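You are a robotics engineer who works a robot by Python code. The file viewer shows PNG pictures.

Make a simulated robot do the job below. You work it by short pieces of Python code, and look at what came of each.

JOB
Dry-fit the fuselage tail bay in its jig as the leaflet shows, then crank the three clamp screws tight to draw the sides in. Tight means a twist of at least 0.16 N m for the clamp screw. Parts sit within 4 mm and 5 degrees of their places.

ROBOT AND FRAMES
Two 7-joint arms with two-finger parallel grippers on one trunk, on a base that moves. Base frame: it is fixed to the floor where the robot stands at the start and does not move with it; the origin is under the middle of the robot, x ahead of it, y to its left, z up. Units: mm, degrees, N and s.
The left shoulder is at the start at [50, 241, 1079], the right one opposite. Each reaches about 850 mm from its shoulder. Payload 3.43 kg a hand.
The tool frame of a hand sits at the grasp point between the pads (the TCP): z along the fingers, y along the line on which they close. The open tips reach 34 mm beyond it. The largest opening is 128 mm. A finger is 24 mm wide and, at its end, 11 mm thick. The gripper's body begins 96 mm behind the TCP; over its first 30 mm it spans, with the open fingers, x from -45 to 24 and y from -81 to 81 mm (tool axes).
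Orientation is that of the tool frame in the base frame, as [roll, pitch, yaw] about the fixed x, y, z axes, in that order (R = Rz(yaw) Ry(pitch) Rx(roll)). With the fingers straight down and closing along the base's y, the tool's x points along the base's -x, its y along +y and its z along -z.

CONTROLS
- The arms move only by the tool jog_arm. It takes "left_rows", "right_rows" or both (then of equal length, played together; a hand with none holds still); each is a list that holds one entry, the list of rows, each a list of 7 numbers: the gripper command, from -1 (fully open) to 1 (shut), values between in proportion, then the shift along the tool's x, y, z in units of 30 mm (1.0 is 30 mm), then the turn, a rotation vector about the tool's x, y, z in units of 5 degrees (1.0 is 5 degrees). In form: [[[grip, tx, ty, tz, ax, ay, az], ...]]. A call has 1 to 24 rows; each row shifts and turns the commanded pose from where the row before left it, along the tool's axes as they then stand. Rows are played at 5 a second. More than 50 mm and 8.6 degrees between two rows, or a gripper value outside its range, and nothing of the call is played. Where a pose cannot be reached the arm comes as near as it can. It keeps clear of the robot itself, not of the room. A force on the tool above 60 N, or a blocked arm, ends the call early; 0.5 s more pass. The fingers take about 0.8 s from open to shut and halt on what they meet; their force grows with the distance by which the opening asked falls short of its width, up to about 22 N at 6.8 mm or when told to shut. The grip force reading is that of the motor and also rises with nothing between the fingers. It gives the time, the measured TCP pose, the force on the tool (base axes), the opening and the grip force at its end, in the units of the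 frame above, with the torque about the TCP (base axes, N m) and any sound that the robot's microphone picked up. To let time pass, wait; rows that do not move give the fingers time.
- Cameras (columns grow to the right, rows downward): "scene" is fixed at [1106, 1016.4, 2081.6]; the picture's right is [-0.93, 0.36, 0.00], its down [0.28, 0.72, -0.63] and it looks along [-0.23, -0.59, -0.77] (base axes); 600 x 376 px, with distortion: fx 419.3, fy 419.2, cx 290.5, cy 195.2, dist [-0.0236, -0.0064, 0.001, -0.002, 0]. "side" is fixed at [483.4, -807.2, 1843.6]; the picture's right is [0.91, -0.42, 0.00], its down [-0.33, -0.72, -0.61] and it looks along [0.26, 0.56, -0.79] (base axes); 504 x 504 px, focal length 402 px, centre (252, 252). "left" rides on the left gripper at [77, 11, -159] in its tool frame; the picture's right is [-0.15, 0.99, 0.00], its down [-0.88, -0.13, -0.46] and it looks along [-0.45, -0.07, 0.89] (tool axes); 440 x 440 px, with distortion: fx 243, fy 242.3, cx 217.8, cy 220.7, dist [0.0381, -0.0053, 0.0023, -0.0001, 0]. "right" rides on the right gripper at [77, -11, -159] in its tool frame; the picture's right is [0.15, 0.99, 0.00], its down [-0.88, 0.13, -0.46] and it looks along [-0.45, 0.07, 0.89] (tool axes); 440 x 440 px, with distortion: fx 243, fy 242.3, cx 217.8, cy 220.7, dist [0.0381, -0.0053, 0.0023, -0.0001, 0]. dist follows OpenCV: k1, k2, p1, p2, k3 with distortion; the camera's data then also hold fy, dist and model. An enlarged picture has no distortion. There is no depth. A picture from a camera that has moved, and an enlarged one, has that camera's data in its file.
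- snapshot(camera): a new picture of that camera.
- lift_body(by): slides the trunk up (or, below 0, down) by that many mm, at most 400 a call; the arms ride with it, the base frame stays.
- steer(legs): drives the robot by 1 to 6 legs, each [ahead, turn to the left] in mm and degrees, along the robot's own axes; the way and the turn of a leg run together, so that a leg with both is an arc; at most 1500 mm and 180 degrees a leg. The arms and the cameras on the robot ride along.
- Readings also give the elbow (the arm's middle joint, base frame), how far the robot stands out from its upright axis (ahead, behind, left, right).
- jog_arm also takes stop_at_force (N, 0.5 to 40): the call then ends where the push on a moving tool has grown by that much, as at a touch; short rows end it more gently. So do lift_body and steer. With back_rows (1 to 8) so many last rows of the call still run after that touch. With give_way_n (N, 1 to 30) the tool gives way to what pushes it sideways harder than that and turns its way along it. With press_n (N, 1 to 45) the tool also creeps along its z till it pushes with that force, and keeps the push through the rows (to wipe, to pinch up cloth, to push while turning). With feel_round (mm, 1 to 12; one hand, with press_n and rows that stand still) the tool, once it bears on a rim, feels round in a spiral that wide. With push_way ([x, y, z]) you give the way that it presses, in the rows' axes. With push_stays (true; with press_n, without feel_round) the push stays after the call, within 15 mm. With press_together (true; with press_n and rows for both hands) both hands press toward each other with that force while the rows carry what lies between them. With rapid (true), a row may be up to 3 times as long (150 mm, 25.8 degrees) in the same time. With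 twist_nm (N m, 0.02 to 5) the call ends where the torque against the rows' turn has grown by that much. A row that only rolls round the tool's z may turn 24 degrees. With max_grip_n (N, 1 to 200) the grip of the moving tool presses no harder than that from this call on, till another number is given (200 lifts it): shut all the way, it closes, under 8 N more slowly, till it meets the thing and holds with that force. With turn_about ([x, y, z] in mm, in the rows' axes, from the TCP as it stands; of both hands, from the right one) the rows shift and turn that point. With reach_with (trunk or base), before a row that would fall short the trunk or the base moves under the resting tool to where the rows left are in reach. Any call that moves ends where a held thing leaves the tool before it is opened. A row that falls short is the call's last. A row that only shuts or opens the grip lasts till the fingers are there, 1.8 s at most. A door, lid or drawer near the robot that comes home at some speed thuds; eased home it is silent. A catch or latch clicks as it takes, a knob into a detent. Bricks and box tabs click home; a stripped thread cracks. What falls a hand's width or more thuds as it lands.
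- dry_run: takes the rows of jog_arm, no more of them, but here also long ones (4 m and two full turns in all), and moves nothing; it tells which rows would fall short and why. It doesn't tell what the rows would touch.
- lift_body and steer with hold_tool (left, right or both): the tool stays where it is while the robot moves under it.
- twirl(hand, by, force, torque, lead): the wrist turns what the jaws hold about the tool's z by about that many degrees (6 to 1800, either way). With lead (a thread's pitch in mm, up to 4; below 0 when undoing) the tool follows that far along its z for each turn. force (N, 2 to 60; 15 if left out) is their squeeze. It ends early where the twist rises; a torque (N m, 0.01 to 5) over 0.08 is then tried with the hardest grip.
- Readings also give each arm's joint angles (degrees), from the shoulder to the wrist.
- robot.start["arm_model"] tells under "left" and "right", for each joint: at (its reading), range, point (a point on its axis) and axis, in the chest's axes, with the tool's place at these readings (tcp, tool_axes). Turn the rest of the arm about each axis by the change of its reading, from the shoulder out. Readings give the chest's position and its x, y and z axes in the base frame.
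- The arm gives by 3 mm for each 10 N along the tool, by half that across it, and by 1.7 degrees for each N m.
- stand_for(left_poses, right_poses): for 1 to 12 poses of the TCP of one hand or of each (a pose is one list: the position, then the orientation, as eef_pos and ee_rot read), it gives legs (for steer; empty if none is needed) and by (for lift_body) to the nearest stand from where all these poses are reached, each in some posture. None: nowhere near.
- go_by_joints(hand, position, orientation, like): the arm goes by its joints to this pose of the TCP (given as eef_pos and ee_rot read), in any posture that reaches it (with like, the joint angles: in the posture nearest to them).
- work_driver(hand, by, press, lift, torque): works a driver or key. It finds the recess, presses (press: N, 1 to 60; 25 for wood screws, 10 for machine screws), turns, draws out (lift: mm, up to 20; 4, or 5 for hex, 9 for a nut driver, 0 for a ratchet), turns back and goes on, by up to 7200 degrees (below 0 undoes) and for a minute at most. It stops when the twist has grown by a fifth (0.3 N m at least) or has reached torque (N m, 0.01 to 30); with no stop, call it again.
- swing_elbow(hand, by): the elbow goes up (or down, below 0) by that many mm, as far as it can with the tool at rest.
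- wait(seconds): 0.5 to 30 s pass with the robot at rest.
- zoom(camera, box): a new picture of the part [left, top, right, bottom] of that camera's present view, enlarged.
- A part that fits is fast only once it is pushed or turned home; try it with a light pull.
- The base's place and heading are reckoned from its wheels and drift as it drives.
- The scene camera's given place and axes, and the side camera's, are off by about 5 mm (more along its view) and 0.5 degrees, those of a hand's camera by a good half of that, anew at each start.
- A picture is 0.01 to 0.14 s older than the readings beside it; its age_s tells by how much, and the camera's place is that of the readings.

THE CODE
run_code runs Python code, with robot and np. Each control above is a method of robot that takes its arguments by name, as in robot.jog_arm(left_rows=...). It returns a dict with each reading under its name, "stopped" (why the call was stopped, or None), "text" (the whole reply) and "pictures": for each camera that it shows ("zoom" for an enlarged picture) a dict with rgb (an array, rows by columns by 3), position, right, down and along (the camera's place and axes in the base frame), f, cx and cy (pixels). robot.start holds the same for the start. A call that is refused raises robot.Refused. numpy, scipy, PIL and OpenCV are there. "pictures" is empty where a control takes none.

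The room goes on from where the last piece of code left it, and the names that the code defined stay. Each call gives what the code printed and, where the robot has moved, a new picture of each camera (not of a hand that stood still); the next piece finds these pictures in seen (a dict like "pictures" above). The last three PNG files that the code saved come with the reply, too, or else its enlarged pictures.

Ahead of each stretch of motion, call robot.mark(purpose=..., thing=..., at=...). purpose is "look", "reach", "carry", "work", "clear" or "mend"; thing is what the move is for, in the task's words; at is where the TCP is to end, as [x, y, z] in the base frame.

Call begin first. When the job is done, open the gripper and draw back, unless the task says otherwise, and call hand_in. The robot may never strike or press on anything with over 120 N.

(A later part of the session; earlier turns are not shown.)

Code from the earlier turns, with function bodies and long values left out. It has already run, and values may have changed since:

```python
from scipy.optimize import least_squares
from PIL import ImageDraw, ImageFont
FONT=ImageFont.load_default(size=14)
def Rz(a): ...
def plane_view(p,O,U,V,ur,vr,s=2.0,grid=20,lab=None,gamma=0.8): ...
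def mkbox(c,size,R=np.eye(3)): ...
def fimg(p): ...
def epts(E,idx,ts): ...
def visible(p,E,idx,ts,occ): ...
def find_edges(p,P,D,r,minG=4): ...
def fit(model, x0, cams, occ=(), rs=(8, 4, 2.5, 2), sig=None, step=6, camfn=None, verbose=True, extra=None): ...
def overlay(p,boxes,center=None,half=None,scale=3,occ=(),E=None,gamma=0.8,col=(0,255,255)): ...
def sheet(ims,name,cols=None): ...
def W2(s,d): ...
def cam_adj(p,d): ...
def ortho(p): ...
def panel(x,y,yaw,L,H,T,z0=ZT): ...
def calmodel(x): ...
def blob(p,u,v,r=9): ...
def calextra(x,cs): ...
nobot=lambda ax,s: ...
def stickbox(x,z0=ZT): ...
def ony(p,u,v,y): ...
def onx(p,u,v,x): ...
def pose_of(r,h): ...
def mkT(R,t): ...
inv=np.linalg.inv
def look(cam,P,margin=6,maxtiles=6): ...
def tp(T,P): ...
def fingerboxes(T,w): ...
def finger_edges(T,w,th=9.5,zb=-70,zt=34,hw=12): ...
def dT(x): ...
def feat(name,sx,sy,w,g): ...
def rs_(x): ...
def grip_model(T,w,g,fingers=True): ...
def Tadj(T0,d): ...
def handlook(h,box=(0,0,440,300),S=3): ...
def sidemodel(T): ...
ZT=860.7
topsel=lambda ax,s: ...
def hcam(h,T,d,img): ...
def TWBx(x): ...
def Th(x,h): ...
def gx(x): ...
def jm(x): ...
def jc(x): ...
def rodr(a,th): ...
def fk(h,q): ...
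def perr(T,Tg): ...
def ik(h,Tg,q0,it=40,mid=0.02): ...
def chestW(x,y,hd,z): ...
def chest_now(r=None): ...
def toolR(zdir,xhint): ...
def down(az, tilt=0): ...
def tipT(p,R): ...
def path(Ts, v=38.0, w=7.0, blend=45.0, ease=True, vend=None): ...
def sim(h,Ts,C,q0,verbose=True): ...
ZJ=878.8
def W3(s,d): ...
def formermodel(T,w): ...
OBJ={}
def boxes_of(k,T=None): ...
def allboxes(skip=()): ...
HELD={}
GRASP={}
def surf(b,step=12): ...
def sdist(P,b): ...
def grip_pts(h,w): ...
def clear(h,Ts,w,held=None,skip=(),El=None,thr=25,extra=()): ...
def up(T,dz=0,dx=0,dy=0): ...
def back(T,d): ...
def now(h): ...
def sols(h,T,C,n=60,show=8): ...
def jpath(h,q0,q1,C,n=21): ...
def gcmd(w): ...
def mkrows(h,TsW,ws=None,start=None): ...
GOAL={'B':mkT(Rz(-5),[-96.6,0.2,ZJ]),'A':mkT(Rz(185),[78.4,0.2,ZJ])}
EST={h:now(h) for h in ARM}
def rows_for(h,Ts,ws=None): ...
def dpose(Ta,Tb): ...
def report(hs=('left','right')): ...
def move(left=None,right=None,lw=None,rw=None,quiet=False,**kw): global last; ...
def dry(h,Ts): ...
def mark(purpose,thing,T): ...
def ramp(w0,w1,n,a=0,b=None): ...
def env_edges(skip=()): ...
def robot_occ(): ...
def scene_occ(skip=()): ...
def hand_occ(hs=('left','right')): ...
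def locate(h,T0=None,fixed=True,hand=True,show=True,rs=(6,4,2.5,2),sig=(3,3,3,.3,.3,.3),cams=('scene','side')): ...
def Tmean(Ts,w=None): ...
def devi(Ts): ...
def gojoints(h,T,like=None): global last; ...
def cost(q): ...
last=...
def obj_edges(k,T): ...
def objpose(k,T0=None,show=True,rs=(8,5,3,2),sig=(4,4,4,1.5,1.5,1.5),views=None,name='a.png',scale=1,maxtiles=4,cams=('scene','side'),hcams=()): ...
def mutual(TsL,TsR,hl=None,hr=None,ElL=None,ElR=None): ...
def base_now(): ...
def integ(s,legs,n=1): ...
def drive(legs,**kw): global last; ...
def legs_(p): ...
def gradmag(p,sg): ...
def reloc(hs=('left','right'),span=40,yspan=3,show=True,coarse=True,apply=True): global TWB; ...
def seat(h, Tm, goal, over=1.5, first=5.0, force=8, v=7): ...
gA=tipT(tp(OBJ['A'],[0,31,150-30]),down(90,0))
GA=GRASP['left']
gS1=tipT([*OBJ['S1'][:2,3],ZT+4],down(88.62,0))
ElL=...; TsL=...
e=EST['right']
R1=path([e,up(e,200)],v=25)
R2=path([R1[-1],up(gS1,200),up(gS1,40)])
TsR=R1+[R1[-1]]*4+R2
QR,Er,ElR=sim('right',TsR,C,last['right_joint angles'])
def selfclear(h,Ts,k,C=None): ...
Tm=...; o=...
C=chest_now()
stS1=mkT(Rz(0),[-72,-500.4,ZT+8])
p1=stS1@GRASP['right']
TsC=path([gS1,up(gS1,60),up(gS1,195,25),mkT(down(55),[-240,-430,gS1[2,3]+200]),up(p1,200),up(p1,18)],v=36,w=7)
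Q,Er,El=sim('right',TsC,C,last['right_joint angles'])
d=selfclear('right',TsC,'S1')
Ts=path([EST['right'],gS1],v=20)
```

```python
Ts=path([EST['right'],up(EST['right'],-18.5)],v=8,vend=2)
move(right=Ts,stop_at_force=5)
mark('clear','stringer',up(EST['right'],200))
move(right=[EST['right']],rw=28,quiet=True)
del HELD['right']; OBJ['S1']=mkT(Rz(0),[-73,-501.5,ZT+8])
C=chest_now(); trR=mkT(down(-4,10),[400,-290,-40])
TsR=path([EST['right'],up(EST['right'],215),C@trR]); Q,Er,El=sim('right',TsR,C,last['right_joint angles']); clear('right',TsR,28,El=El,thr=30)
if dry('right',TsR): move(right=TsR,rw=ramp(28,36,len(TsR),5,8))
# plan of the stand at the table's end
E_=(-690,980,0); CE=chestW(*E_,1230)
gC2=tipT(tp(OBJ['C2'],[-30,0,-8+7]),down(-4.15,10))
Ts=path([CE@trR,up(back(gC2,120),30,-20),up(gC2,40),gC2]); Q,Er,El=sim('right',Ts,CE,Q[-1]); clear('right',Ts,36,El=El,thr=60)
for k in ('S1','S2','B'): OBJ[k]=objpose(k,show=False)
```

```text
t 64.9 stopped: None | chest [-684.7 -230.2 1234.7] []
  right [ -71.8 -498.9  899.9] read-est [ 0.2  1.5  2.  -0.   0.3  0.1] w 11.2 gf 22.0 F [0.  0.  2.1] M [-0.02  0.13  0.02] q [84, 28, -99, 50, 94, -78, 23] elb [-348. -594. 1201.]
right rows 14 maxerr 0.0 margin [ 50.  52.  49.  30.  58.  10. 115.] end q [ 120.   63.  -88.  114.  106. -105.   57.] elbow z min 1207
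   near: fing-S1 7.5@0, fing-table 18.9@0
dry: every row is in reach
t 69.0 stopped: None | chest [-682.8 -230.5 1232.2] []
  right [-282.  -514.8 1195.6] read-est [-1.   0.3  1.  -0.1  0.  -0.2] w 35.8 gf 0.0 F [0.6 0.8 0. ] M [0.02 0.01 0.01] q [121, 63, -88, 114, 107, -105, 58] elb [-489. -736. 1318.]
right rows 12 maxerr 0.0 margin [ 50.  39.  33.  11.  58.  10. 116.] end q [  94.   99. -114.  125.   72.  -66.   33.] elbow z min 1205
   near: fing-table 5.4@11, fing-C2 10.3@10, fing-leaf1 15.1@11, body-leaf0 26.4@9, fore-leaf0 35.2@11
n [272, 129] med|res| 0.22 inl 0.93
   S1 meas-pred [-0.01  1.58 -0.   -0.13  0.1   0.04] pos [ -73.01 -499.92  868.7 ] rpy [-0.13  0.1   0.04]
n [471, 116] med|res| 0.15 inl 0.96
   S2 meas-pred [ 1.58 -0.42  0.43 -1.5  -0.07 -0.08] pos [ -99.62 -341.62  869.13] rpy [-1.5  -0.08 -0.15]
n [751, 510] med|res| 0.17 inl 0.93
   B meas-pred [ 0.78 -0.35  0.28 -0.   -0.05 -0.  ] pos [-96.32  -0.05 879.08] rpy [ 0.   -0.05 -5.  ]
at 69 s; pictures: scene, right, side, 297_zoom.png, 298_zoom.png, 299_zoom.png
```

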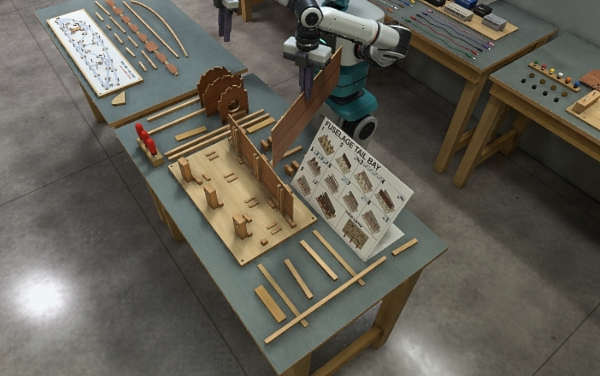

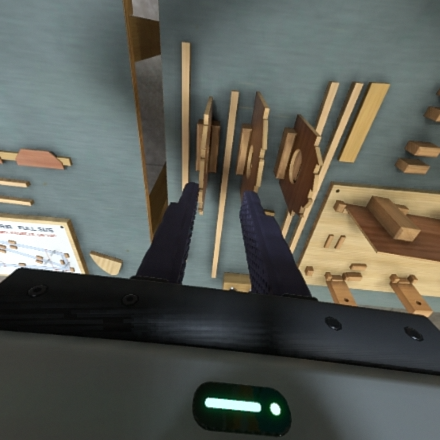

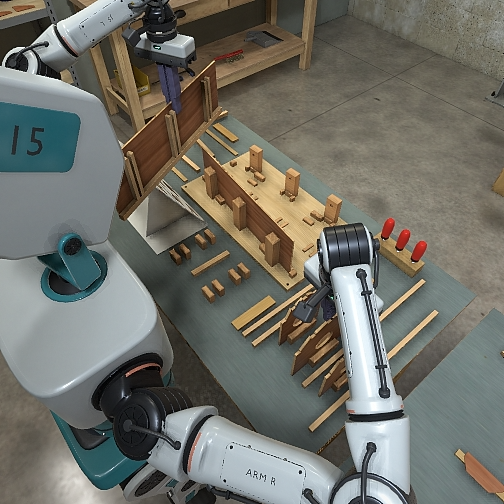

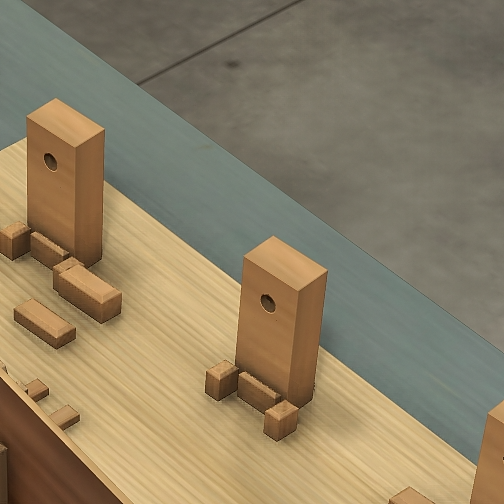

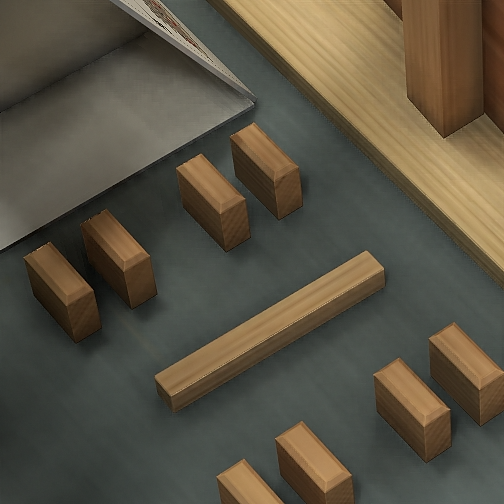

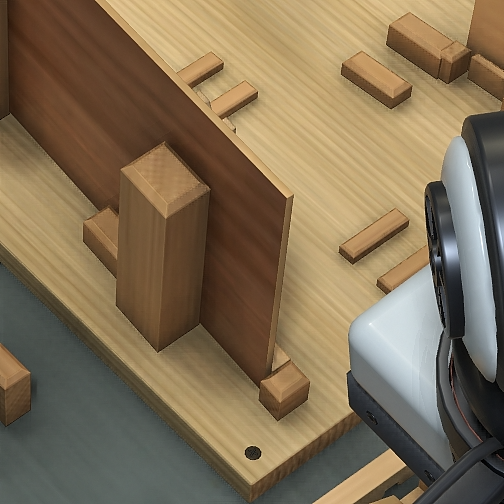

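```python
def flat(T,z): return mkT(Rz(np.degrees(np.arctan2(T[1,0],T[0,0]))),[T[0,3],T[1,3],z])
for k in ('S1','S2'): OBJ[k]=flat(OBJ[k],ZT+8)
E_=(-720,985,0); s0=base_now()
def legs_(p): return [[-140,0],[-60,90-s0[2]],[p[0],0],[p[1],-90]]
p=least_squares(lambda p:integ(s0,legs_(p))[-1,:2]-E_[:2],[1000,220]).x; legs=legs_(p); print(np.round(legs,1),integ(s0,legs))
mark('reach','shortest cross member',gC2)
drive(legs)
reloc(hs=('right',),span=60,yspan=4,apply=False)
```

```text
[[-140.     0. ]
 [ -60.    89. ]
 [1118.     0. ]
 [ 222.8  -90. ]] [[-823.9  -236.28    0.99]
 [-861.85 -274.89   90.  ]
 [-861.85  843.15   90.  ]
 [-720.    985.      0.  ]]
base [-728.6  983.7   -1.1] stands out [519.0, 280.0, 493.0, 569.0]
t 83.4 stopped: None | chest [-728.5  983.9 1232.8] ['cut short: leg 4']
  left [-249.8 1305.9 1313.8] read-est [0. 0. 0. 0. 0. 0.] w 3.8 gf 22.3 F [ 1.   0.3 -2.4] M [ 0.02 -0.09  0.02] q [141, 39, -117, 66, -58, 113, -131] elb [-503. 1404. 1423.]
  right [-336.4  686.4 1196. ] read-est [0. 0. 0. 0. 0. 0.] w 35.8 gf 0.0 F [ 0.1  0.1 -0.4] M [ 0.01  0.01 -0.02] q [121, 62, -88, 114, 107, -105, 58] elb [-552.  473. 1317.]
  coarse [[2488.1, 3.0, 9.0, 0.5], [2462.4, 0.0, 9.0, 0.5], [2433.3, 0.0, 9.0, 1.0]] median 658
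n [434] med|res| 0.14 inl 0.96
  base shift [ 1.39  7.86 -1.09  0.69] hands [-0.   -0.   -0.02  0.02 -0.    0.  ]
at 83 s; pictures: scene, right, left, side, a.png
```

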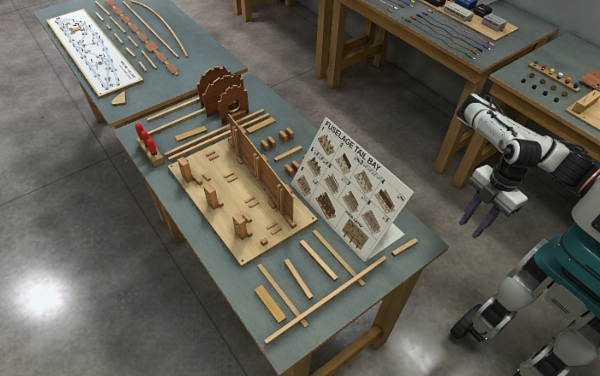

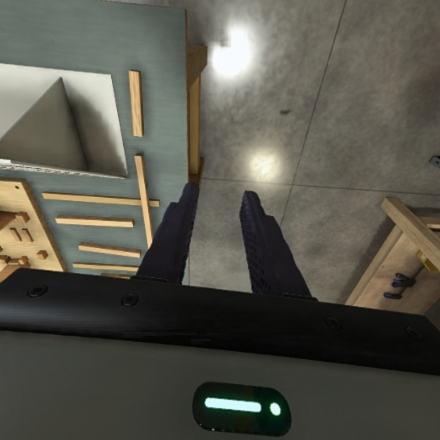

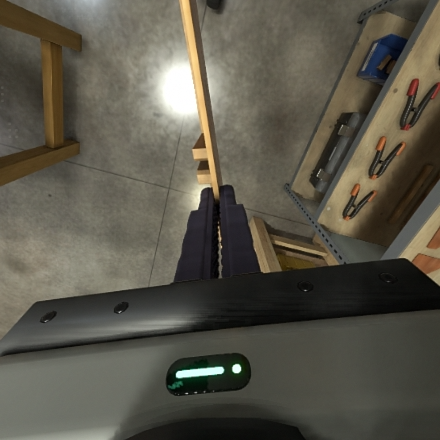

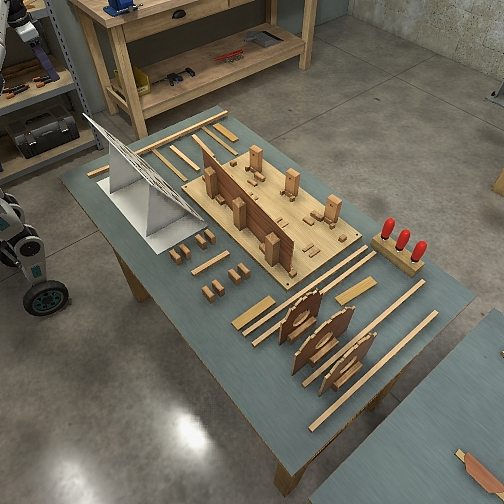

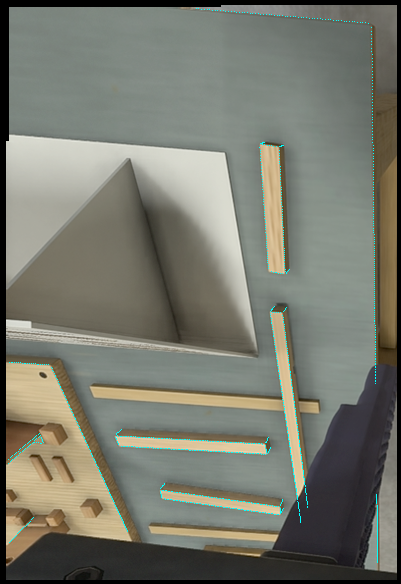

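```python
print('\n'.join(l for l in last['text'].split('\n') if not l.startswith(('left_','right_'))))
reloc(hs=('right',),span=15,yspan=1.5,show=False)
C=chest_now()
Ts=path([EST['right'],up(back(gC2,140),40,-25,25),up(gC2,35)]); Q,Er,El=sim('right',Ts+[gC2],C,last['right_joint angles']); clear('right',Ts+[gC2],36,El=El,thr=60); print(El[-1].round(0)); dry('right',Ts+[gC2])
sheet([np.zeros((8,8,3),np.uint8)],'a.png')
```

```text
t: 83.4
trunk travel left (down, up): [-402.0, -1.0]
robot x, y, heading: [-24.7, 787.5, 12.8]
stands out: [519.0, 280.0, 493.0, 569.0]
chest position: [-24.7, 787.7, 1231.0]
chest axes: [[0.9758, 0.2185, 0.0], [-0.2185, 0.9758, -0.0005], [-0.0001, 0.0004, 1.0]]
cut short: leg 4
  coarse [[2494.5, 3.0, 9.0, 0.5], [2467.3, 0.0, 9.0, 0.5], [2438.1, 0.0, 9.0, 1.0]] median 1175
n [433] med|res| 0.13 inl 0.96
  base shift [ 1.39  7.85 -1.08  0.69] hands [-0.   -0.   -0.02  0.02 -0.    0.  ]
  base now [-730.8  986.8   -0.4]
right rows 12 maxerr 0.0 margin [ 49.  49.  35.  15.  58.  10. 116.] end q [  93.   91. -112.  116.   76.  -64.   33.] elbow z min 1221
   near: fing-table 5.4@11, fing-C2 10.3@11, fing-leaf1 15.1@11, body-leaf0 25.4@10, fore-leaf0 35.2@11
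[[-683.  745. 1232.]
 [-672.  435. 1225.]
 [-407.  544. 1134.]]
dry: every row is in reach
at 83 s; pictures: scene, side, a.png
```

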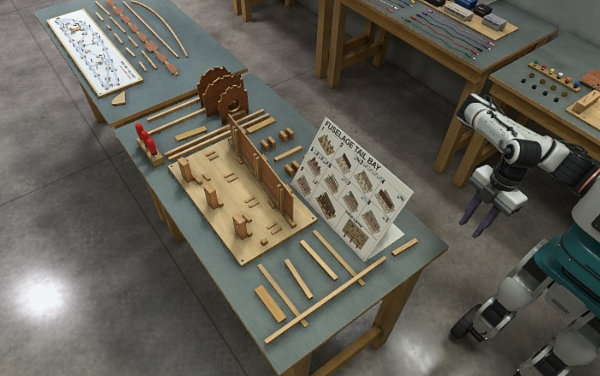

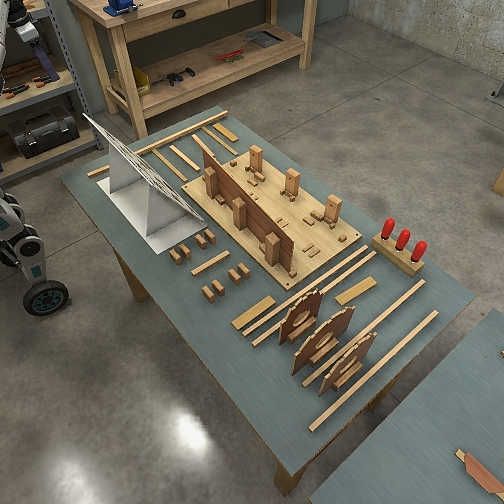

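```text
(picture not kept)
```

```python
gC2=tipT(tp(OBJ['C2'],[-35,0,-8+6.5]),down(-4.15,10))
Ts=path([EST['right'],up(back(gC2,140),40,-25,25),up(gC2,35)])
move(right=Ts); o=locate('right',T0=EST['right'])
```

```text
t 86.1 stopped: None | chest [-730.4  986.6 1231.8] []
  right [-372.1  540.1  933.9] read-est [-0.8 -1.4 -1.8  0.   0.2 -0.1] w 35.8 gf 0.1 F [0.2 0.8 0.3] M [ 0.02 -0.    0.02] q [94, 94, -106, 119, 78, -71, 31] elb [-688.  432. 1224.]
n [389, 254] med|res| 0.28 inl 0.87
  fixed cams: true-read [-0.25 -2.02 -0.4  -0.05 -0.2   0.05]
n [147] med|res| 0.16 inl 0.95
  hand cam:   true-read [-0.16 -3.06 -0.75  1.28 -0.04  0.05]
at 86 s; pictures: scene, right, side, a.png
```

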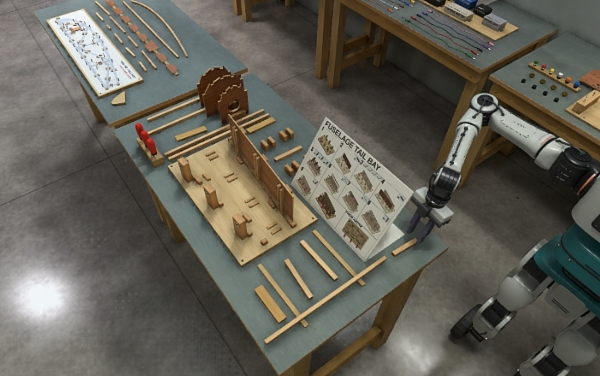

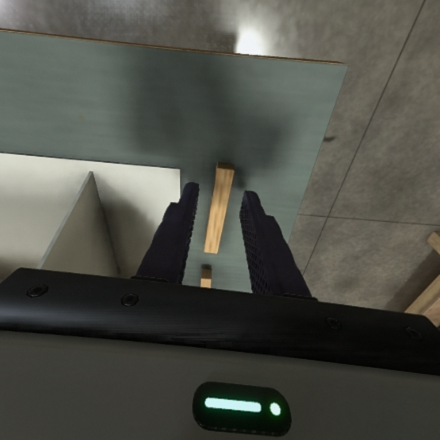

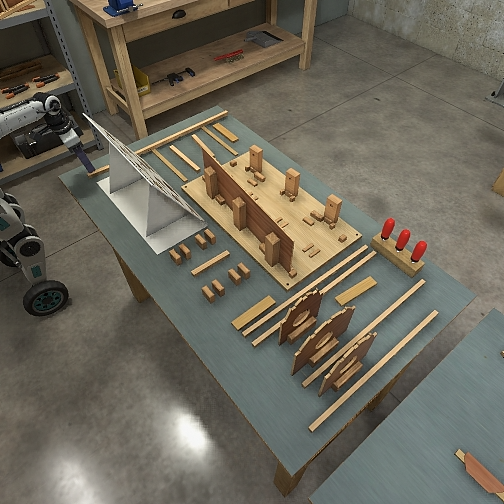

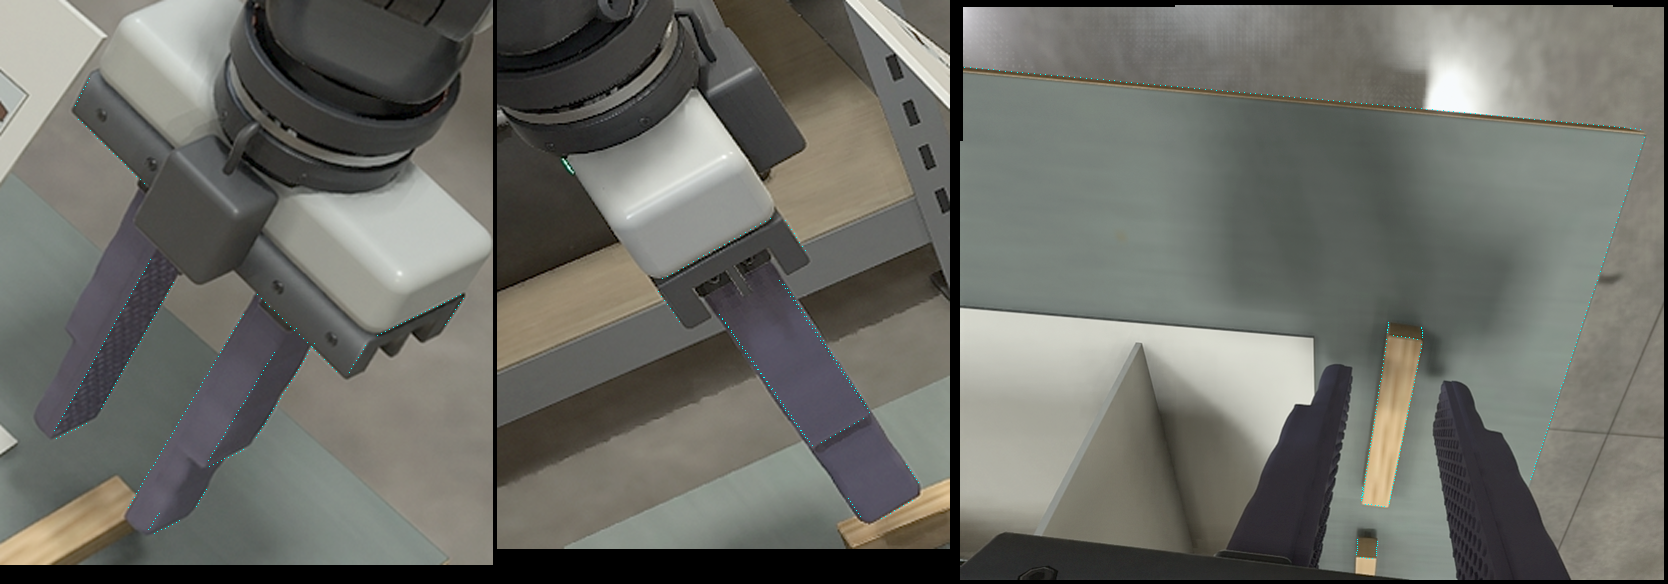

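```python
EST['right']=o['f']
Ts=path([EST['right'],gC2],v=20); move(right=Ts,quiet=True); move(right=[gC2],rw=0)
if 12<last['right_width']<17:
    HELD['right']='C2'; GRASP['right']=inv(OBJ['C2'])@gC2
    C=chest_now(); trR=mkT(down(0,10),[390,-300,-35])
    Ts=path([gC2,up(gC2,40),up(back(gC2,150),60,-25,40),C@trR]); Q,Er,El=sim('right',Ts,C,last['right_joint angles']); clear('right',Ts,16,held=('C2',inv(GRASP['right'])),El=El,thr=40)
    mark('carry','shortest cross member',mkT(np.eye(3),[30,218,920]))
    if dry('right',Ts): move(right=Ts)
C=chest_now()
P=tp(C,[[x,y,z] for x in (-100,300) for y in (-280,280) for z in (-1200,-100)])
ims=[]
for cam,yy in (('side',-190),('scene',-190)):
    p=look(cam,P,maxtiles=2)
    if cam=='side': ims.append(plane_view(p,[*tp(C,[0,yy,0])[:2],0],C[:3,0],[0,0,1],(-200,350),(1200,0),s=0.7,grid=50,lab=100,gamma=0.6))
    else: ims.append((255*(p['rgb']/255.)**0.6).astype(np.uint8))
sheet(ims,'a.png')
```

```text
t 88.0 stopped: None | chest [-730.4  986.6 1231.8] []
  right [-371.3  543.   901.6] read-est [-0.1  1.5  0.9  0.   0.2 -0.1] w 14.9 gf 22.0 F [-0.1  0.2  0.4] M [ 0.01 -0.01  0.  ] q [90, 92, -109, 118, 75, -65, 33] elb [-675.  435. 1225.]
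right rows 12 maxerr 0.0 margin [ 56.  49.  40.  14.  58.   6. 119.] end q [ 114.   65.  -79.  115.  106. -109.   53.] elbow z min 1226
   near: held-table 16.1@0, fing-table 20.4@0, fing-leaf1 31.0@0, body-leaf0 31.6@1, held-leaf1 32.6@0, held-S5 35.8@0
dry: every row is in reach
t 91.6 stopped: None | chest [-728.5  988.4 1230.5] []
  right [-342.2  685.  1196.3] read-est [ 1.5  2.6 -0.5  0.2  0.2 -0.1] w 14.9 gf 21.8 F [-0.7 -1.2 -0.2] M [ 0.01  0.06 -0.01] q [115, 65, -80, 115, 107, -108, 53] elb [-553.  472. 1297.]
at 92 s; pictures: scene, right, side, a.png
```

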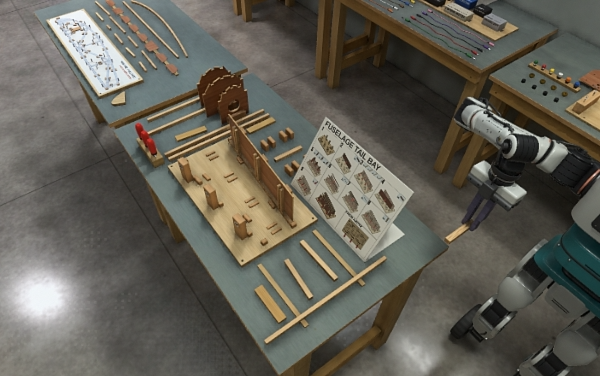

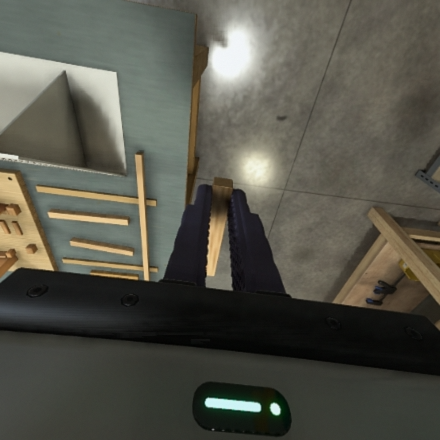

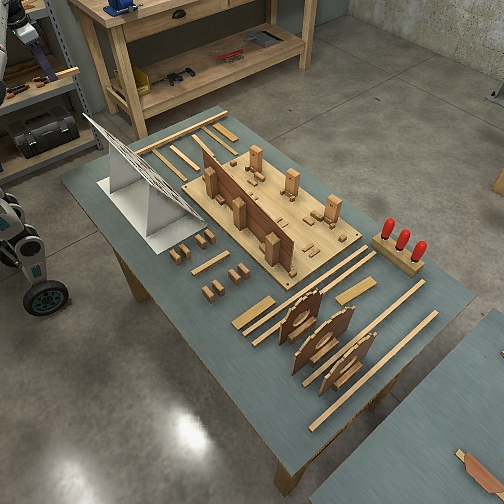

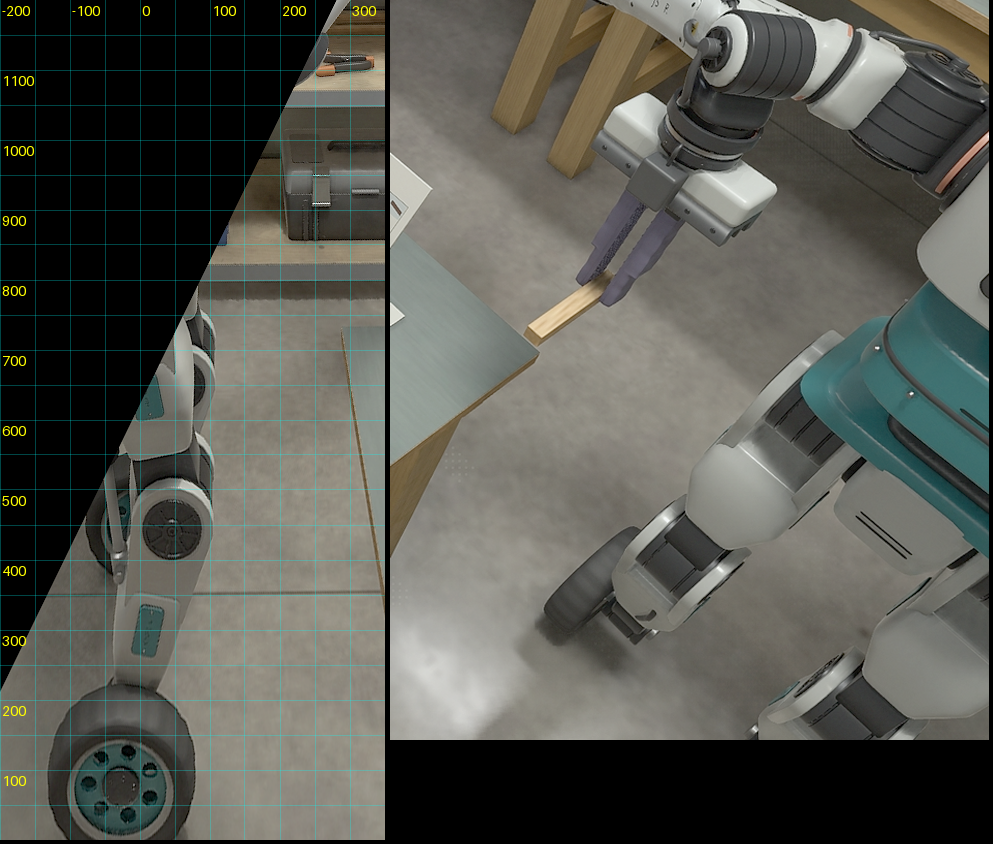

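```python
ims=[]
for k in ['S1','S2','S3','S4','S5']:
    T=OBJ[k]; P=tp(T,[[-240,0,0],[240,0,0]])
    row=[]
    for cam in ('scene','side'):
        p=look(cam,P,maxtiles=6); c=T[:3,3]; R=T[:3,:3]; s=np.sign((p['position']-c)@R[:,1])
        for u in (-170,0,170):
            I=plane_view(p,c+s*6*R[:,1],R[:,0],[0,0,1],(u-14,u+14),(10,-11),s=9,grid=2,lab=10,gamma=0.6)
            ImageDraw.Draw(I).text((100,30),k+' '+cam,font=FONT,fill=(255,0,0)); row.append(I)
    ims+=row
sheet(ims,'a.png',6)
```

```text
at 92 s; pictures: a.png
```

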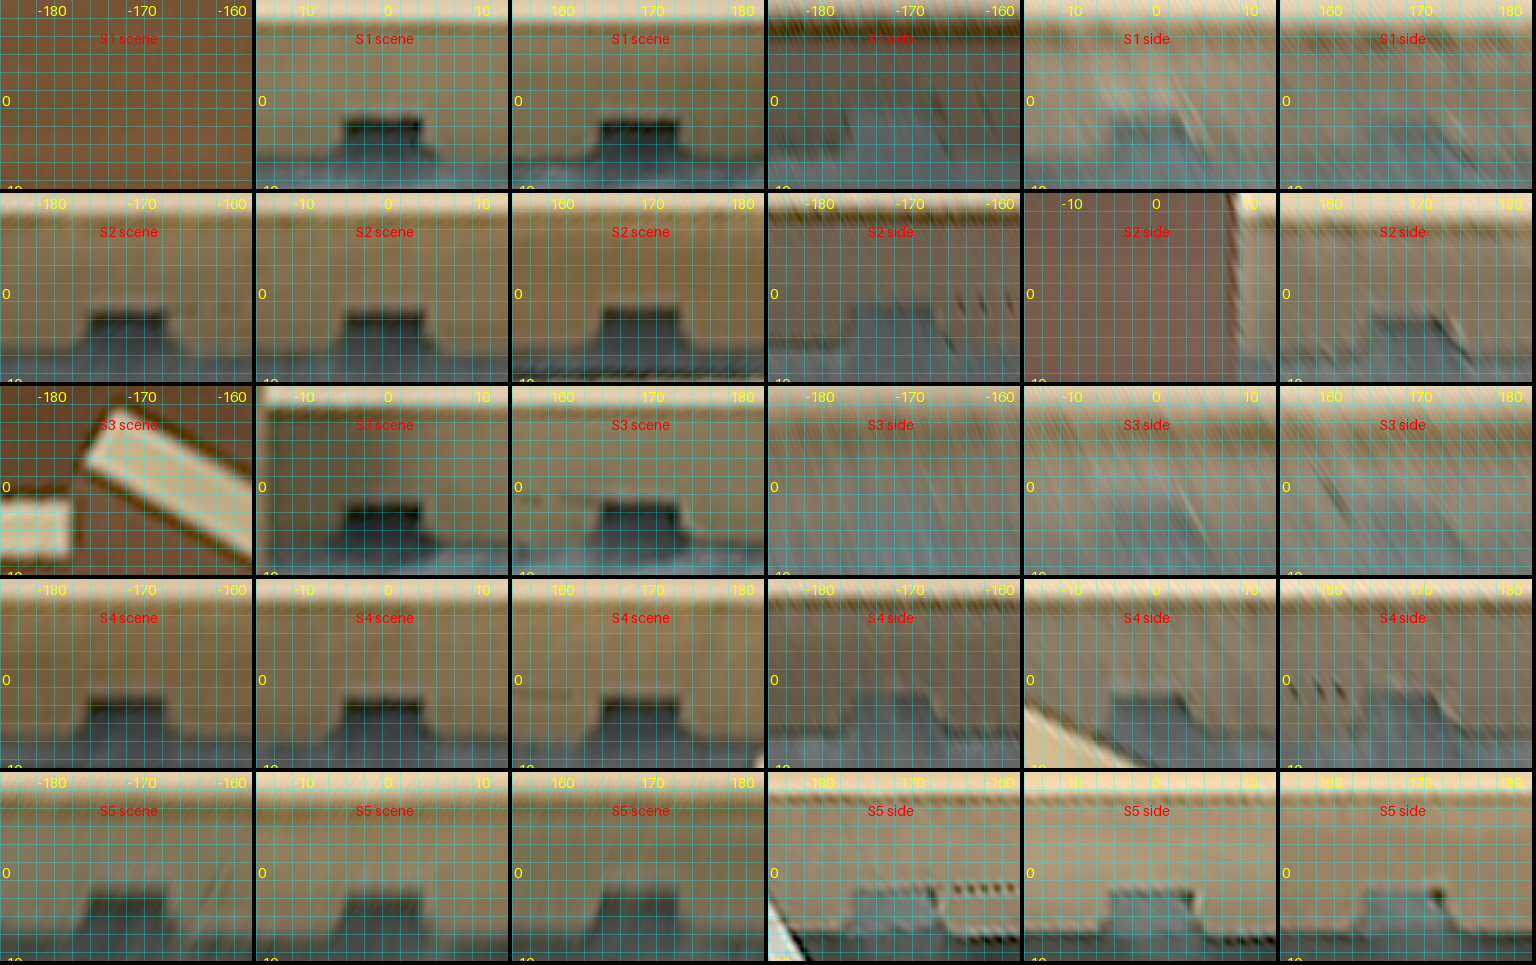

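```python
report()
CY={'C2':218.3,'C1':75.4,'C4':-74.9,'C3':-218.0}
for k,y in CY.items(): GOAL[k]=mkT(Rz(180),[-9.8,y,ZJ+7.9])
F0=(437,-45,180); CF=chestW(*F0,1230)
carL=inv(chest_now())@EST['left']; trR=inv(chest_now())@EST['right']
qR=np.array(last['right_joint angles']); qL=np.array(last['left_joint angles'])
def trial(h,Ts,q,w,k=None,Gk=None,skip=(),thr=20,C=None):
    Q,Er,El=sim(h,Ts,CF if C is None else C,q); clear(h,Ts,w,held=None if k is None else (k,inv(Gk)),El=El,thr=thr,skip=skip); return Q[-1],El
pC2=GOAL['C2']@GRASP['right']
print('C2'); q,El=trial('right',path([CF@trR,up(pC2,130),pC2]),qR,16,'C2',GRASP['right'])
prev=pC2
for k,az in (('C4',264.2),('C3',271.2)):
    T=OBJ[k]; g=tipT(tp(T,[35,0,-8+5]),down(az,0)); Gk=inv(T)@g; goal=mkT(Rz(0),GOAL[k][:3,3]); p=goal@Gk
    print(k,p[:3,3]); q,El=trial('right',path([prev,up(prev,130),up(g,150),g]),q,30)
    Ts=path([g,up(g,150),up(p,130),p]); q,El=trial('right',Ts,q,16,k,Gk); mutual([CF@carL],Ts,'A',None,None,El); prev=p
for tl in (16,20):
    T=OBJ['C1']; g=tipT(tp(T,[48,0,-8+7]),down(178.54,tl)@Rz(180)); Gk=inv(T)@g; p=mkT(Rz(0),GOAL['C1'][:3,3])@Gk
    mid=mkT(down(270,0),[-30,-100,1100])
    print('C1',tl); q2,El=trial('right',path([prev,up(prev,170),mid,up(g,180),g]),q,30)
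    q2,El=trial('right',path([g,up(g,185),up(p,170),p]),q2,16,'C1',Gk)
sheet([np.zeros((8,8,3),np.uint8)],'a.png')
```

```text
t 91.6 stopped: None | chest [-728.5  988.4 1230.5] []
  left [-255.9 1313.8 1314.6] read-est [-0.  -0.9  1.8  0.1  0.  -0. ] w 3.8 gf 22.1 F [-0.8 -0.2 -1.5] M [ 0.06 -0.09  0.05] q [141, 39, -117, 65, -58, 114, -132] elb [-505. 1408. 1422.]
  right [-342.2  685.  1196.3] read-est [ 1.5  2.6 -0.5  0.2  0.2 -0.1] w 14.9 gf 21.8 F [-0.7 -1.2 -0.2] M [ 0.01  0.06 -0.01] q [115, 65, -80, 115, 107, -108, 53] elb [-553.  472. 1297.]
C2
right rows 10 maxerr 0.0 margin [ 56.  81.  46.  19.  59.   8. 109.] end q [  85.   64. -101.  123.   71.  -74.   63.] elbow z min 1213
   near: held-jig 0.1@9, held-B 0.4@9, held-g2181 0.7@9, held-g218-1 1.3@9, fing-g218-1 3.7@9, fing-g2181 3.7@9, fing-stop11 4.4@9, fing-jig 4.4@9, held-stop1-1 15.0@8, held-stop11 15.0@8, held-table 18.6@9
C4 [ 25.2 -74.9 917.7]
right rows 22 maxerr 0.0 margin [ 71.  63.  48.  19.  70.  17. 101.] end q [ 83.  82. -99.  94.  88. -74. -71.] elbow z min 1218
   near: fing-stop11 4.7@0, fing-table 5.8@21, fing-C4 7.3@20, fing-g218-1 17.3@0, fing-g2181 17.3@0, fing-jig 19.9@0
right rows 23 maxerr 0.0 margin [71. 30. 46. 28. 65. 16. 88.] end q [  87.    7. -101.   90.   87.  -79.   84.] elbow z min 1212
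   near: held-jig 0.1@22, held-B 0.5@22, held-g-751 0.9@22, held-g-75-1 1.0@22, fing-g-75-1 3.2@22, fing-g-751 3.2@22, fing-jig 5.0@22, held-table 17.2@0
   hands apart (168, 19)
C3 [  25.2 -218.   917.7]
right rows 23 maxerr 0.0 margin [71. 30. 47. 40. 65. 19. 88.] end q [ 82.  63. -96.  72.  91. -76. -82.] elbow z min 1206
   near: fing-table 5.7@22, fing-C3 7.3@21, fing-g-75-1 14.3@0, fing-g-751 14.3@0
right rows 27 maxerr 0.0 margin [70.  2. 45. 42. 63. 18. 90.] end q [  86.  -21. -102.   57.   93.  -80.   78.] elbow z min 1207
   near: held-B -4.0@20, held-jig 0.1@26, held-g-218-1 1.0@26, held-g-2181 1.0@26, fing-g-218-1 3.2@26, fing-g-2181 3.2@26, fing-jig 5.0@26, held-stop-11 15.9@26, fing-B 16.0@9, held-stop-1-1 16.0@26, held-table 16.7@0, held-rpost0 19.7@19
   hands apart (41, 22)
C1 16
right rows 37 maxerr 0.0 margin [67.  2. 47. 26. 63. 18. 37.] end q [  81.  -11.  -97.   28.   79.  -68. -135.] elbow z min 1181
   near: fing-table 3.9@36, fing-C1 7.3@35, fing-g-218-1 14.3@0, fing-g-2181 14.3@0
right rows 19 maxerr 0.0 margin [66. 13. 43. 15. 75. 24. 38.] end q [  86.   37. -104.  126.   62.  -79.  -86.] elbow z min 1189
   near: held-jig 0.1@18, held-B 0.5@17, held-g751 0.5@18, held-g75-1 1.4@18, fing-jig 3.7@18, fing-fi128 15.1@18, held-table 16.3@0, fing-g75-1 17.0@18, fing-g751 17.0@18, fing-table 19.9@0
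C1 20
right rows 37 maxerr 0.0 margin [67.  2. 47. 38. 63. 18. 45.] end q [  82.   -7. -100.   40.   75.  -65. -126.] elbow z min 1183
   near: fing-table 3.1@36, fing-C1 7.3@35, body-B 11.3@36, fing-g-218-1 14.3@0, fing-g-2181 14.3@0
right rows 19 maxerr 0.0 margin [65. 17. 40. 12. 79. 25. 45.] end q [  87.   37. -107.  129.   56.  -79.  -82.] elbow z min 1192
   near: held-jig 0.1@18, held-B 0.5@17, held-g751 0.5@18, held-g75-1 1.3@18, fing-jig 2.9@18, body-B 14.4@0, fing-fi128 15.1@18, held-table 16.3@0, fing-g75-1 17.4@18, fing-g751 17.4@18, fing-table 19.1@0
at 92 s; pictures: a.png
```

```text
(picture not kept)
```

```python
F0=(440,-20,190); s0=base_now()
pre=(F0[0]+120*np.cos(np.radians(10)),F0[1]+120*np.sin(np.radians(10)))
def legs_(p): return [[p[0],0],[300*np.pi/2,-90-s0[2]],[p[1],0],[170*np.radians(80),-80],[30,0]]
p=least_squares(lambda p:integ(s0,legs_(p))[-1,:2]-pre,[1100,500]).x; legs=legs_(p); print(np.round(legs,1),integ(s0,legs))
mark('carry','shortest cross member',pC2)
drive(legs)
reloc(span=60,yspan=4)
```

```text
[[1159.7    0. ]
 [ 471.2  -89.6]
 [ 503.4    0. ]
 [ 237.4  -80. ]
 [  30.     0. ]] [[ 429.    978.27   -0.42]
 [ 728.2   676.87  -90.  ]
 [ 728.2   173.46  -90.  ]
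 [ 587.72    6.05 -170.  ]
 [ 558.18    0.84 -170.  ]]
base [ 574.5   -3.  -168.2] stands out [519.0, 280.0, 492.0, 578.0]
t 108.2 stopped: None | chest [ 573.    -3.9 1229.6] ['cut short: leg 2']
  left [ 181.4 -425.9 1314.9] read-est [0. 0. 0. 0. 0. 0.] w 3.8 gf 22.2 F [ 0.7  0.7 -2.6] M [-0.05  0.05  0.  ] q [141, 39, -116, 65, -59, 114, -131] elb [ 450. -462. 1422.]
  right [ 128.5  205.5 1195.3] read-est [0. 0. 0. 0. 0. 0.] w 14.9 gf 21.9 F [-0.3  0.1  0.2] M [ 0.01 -0.01 -0.01] q [115, 65, -80, 114, 107, -108, 53] elb [ 285.  460. 1299.]
  coarse [[13324.1, 6.0, 6.0, 0.5], [12629.7, 6.0, 6.0, 1.0], [12557.2, 6.0, 3.0, 0.5]] median 4437
n [1179, 1198] med|res| 0.15 inl 0.97
  base shift [5.28 5.38 0.08 0.54] hands [ 0.06 -1.19  0.    0.08 -0.09 -0.02 -0.06  0.02  1.55 -0.06  0.   -0.01]
  base now [ 578.7    6.3 -167.7]
at 108 s; pictures: scene, right, left, side, a.png
```

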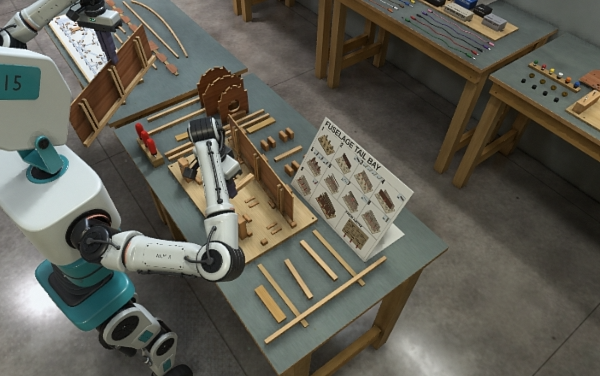

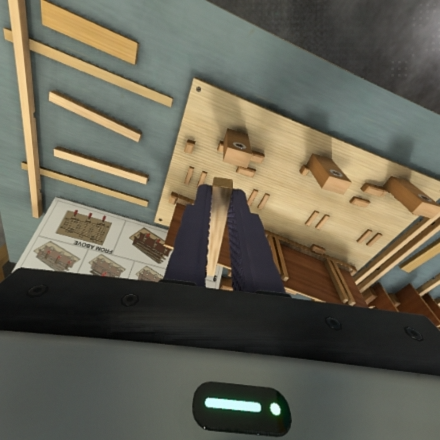

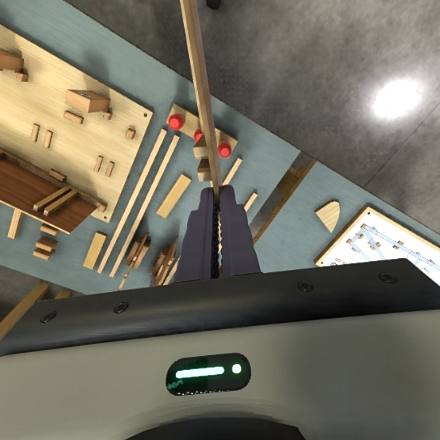

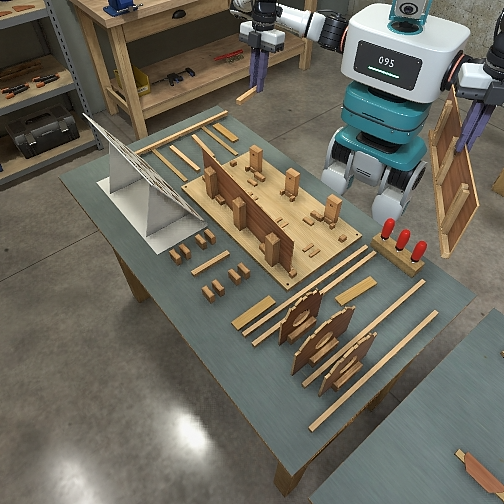

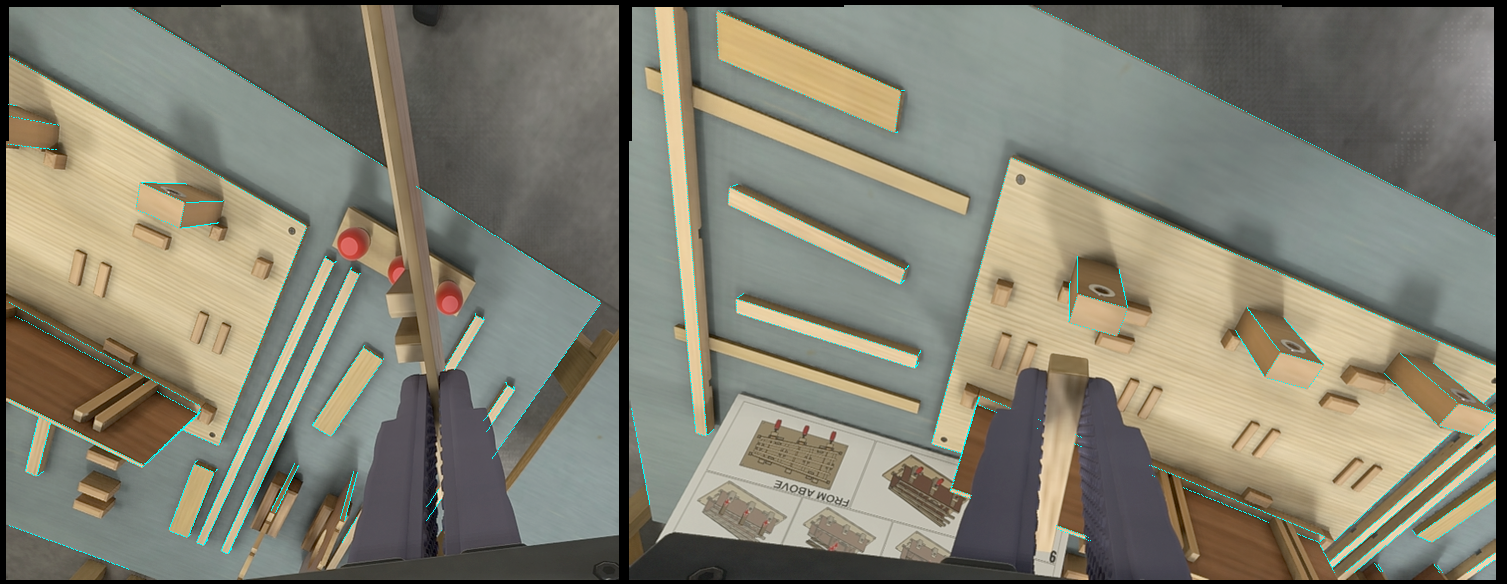

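```python
drive([[138,-2.3]])
if not last['stopped']:
    reloc(span=12,yspan=1.5,show=False)
    C=chest_now(); pC2=GOAL['C2']@GRASP['right']
    Ts=path([EST['right'],up(pC2,150,8),up(pC2,17,3)],vend=3.5); q,El=trial('right',Ts,last['right_joint angles'],16,'C2',GRASP['right'],C=C,thr=30)
    if dry('right',Ts+[pC2]):
        move(right=Ts); Tm=objpose('C2',EST['right']@inv(GRASP['right']),scale=2,maxtiles=1); print('goal-meas',dpose(Tm,GOAL['C2']))
```

```text
base [ 440.7  -27.7 -169.9] stands out [520.0, 280.0, 492.0, 578.0]
t 109.9 stopped: None | chest [ 440.5  -21.2 1229.8] []
  left [  36.4 -432.1 1313.9] read-est [0. 0. 0. 0. 0. 0.] w 3.8 gf 21.4 F [ 0.2 -0.3 -2.8] M [-0.08  0.03 -0.05] q [141, 39, -116, 65, -59, 114, -131] elb [ 305. -476. 1423.]
  right [   4.2  202.8 1195.9] read-est [0. 0. 0. 0. 0. 0.] w 14.9 gf 22.2 F [-0.1 -0.8  0. ] M [ 0.01 -0.    0.  ] q [115, 65, -80, 114, 107, -108, 53] elb [ 169.  449. 1298.]
  coarse [[11283.5, 0.0, 0.0, 0.5], [11239.7, 0.0, -3.0, 0.0], [10646.9, 3.0, 0.0, 0.5]] median 5852
n [1196, 1036] med|res| 0.15 inl 0.95
  base shift [ 0.47 -1.22  0.49  0.17] hands [ 0.07  0.03  0.1   0.07 -0.12 -0.06 -0.07 -0.73 -0.04 -0.08  0.09 -0.04]
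  base now [ 440.9  -27.7 -169.7]
right rows 10 maxerr 0.0 margin [ 55.  69.  46.   9.  58.   8. 103.] end q [  87.   77. -101.  133.   70.  -77.   69.] elbow z min 1222
   near: held-B 3.5@9, fing-stop11 5.1@9, held-g218-1 10.1@9, held-g2181 10.1@9, held-stop11 15.0@9, held-stop1-1 15.2@9, held-jig 17.1@9, fing-g218-1 19.6@9, fing-g2181 19.6@9, fing-jig 21.4@9, held-cblk21 23.1@9, fing-cblk21 24.8@9
dry: every row is in reach
t 112.7 stopped: None | chest [ 440.8  -22.4 1233.5] []
  right [ 33.6 218.3 937.1] read-est [-0.5 -0.   1.4  0.1  0.1 -0.1] w 14.9 gf 21.9 F [ 0.3  0.5 -0.7] M [ 0.01 -0.   -0.02] q [85, 77, -99, 133, 70, -77, 69] elb [ 208.  487. 1220.]
n [65, 33] med|res| 0.22 inl 0.92
   C2 meas-pred [-0.19  0.29  0.46 -0.84 -0.2  -0.06] pos [ -6.99 218.59 904.16] rpy [  0.84   0.2  179.94]
goal-meas [ -2.81  -0.29 -17.46   0.84   0.2    0.06]
at 113 s; pictures: scene, right, left, side, a.png
```

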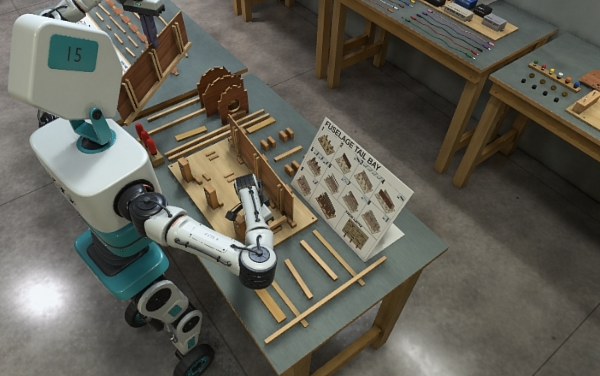

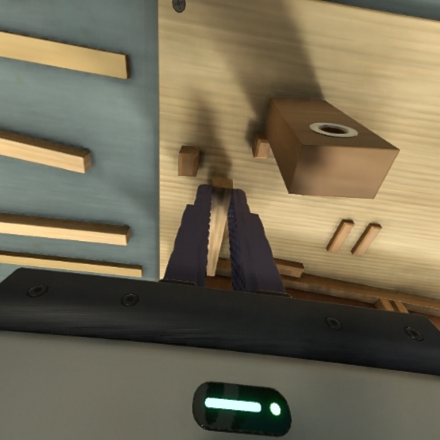

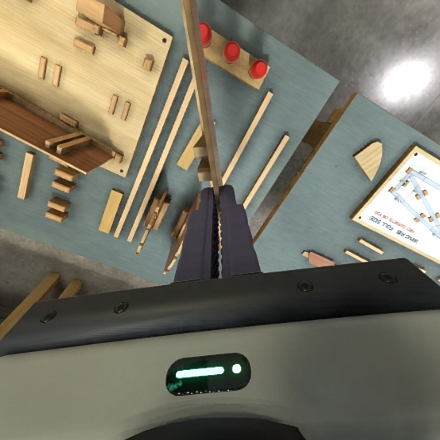

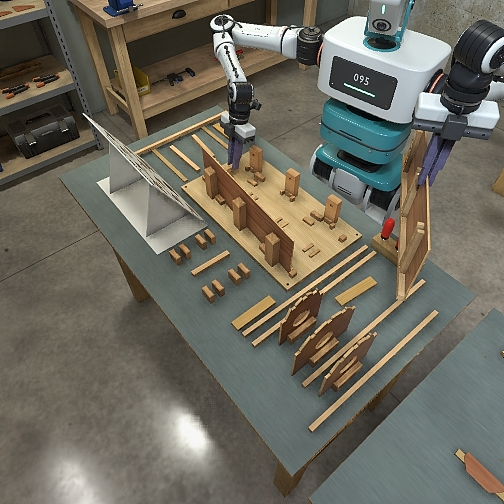

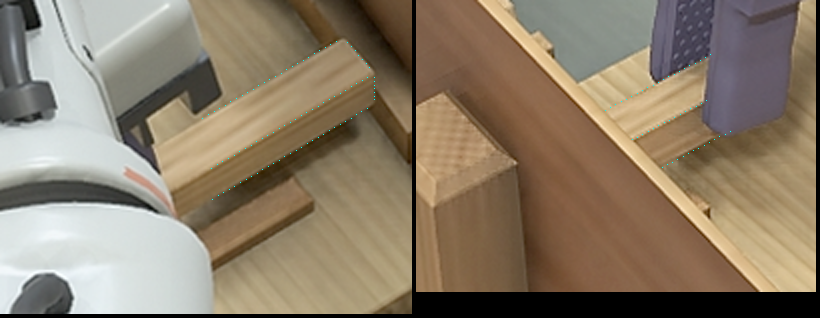

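```python
def noroll(Tm,Tp):
    # keep the predicted roll about the part's long axis
    x=Tm[:3,0]; y=Tp[:3,1]-x*(Tp[:3,1]@x); y/=np.linalg.norm(y); return mkT(np.column_stack([x,y,np.cross(x,y)]),Tm[:3,3])
for k in CY: GOAL[k][0,3]=-9.3
def put_cross(k,Tm,h='right'):
    Tm=noroll(Tm,EST[h]@inv(GRASP[h])); GRASP[h]=inv(Tm)@EST[h]
    goal=mkT(Rz(0 if Tm[0,0]>0 else 180),GOAL[k][:3,3]); g=goal@GRASP[h]
    Ts=path([EST[h],up(g,10,1.0),up(g,-1.2)],v=7,blend=3,vend=2); move(**{h:Ts},stop_at_force=5)
    return goal
def release(h,w,k,T,thing):
    mark('clear',thing,up(EST[h],60)); move(**{h:[EST[h]],h[0]+'w':w},quiet=True); del HELD[h]; OBJ[k]=T
goal=put_cross('C2',Tm)
Tm=objpose('C2',goal,scale=2,maxtiles=1); print('goal-meas',dpose(Tm,goal))
```

```text
t 114.4 stopped: stopped in row 5 (right hand): the force on the tool changed by as much as was asked; the commanded pose now lies on the row's line, as far along as the tool got | chest [ 440.9  -22.5 1233.5] []
  right [ 31.2 217.8 920.5] read-est [-0.5 -0.   1.4  0.1  0.1 -0.1] w 14.9 gf 22.3 F [ 0.6 -1.4 -0.4] M [0.02 0.01 0.  ] q [82, 76, -100, 132, 67, -75, 70] elb [ 205.  480. 1217.]
n [54, 20] med|res| 0.19 inl 0.96
   C2 meas-pred [ 0.24  0.04  0.47 -0.31 -0.06  0.06] pos [ -9.06 218.34 887.17] rpy [   0.31    0.06 -179.94]
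goal-meas [-0.24 -0.04 -0.47  0.31  0.06 -0.06]
at 114 s; pictures: scene, right, side, a.png
```

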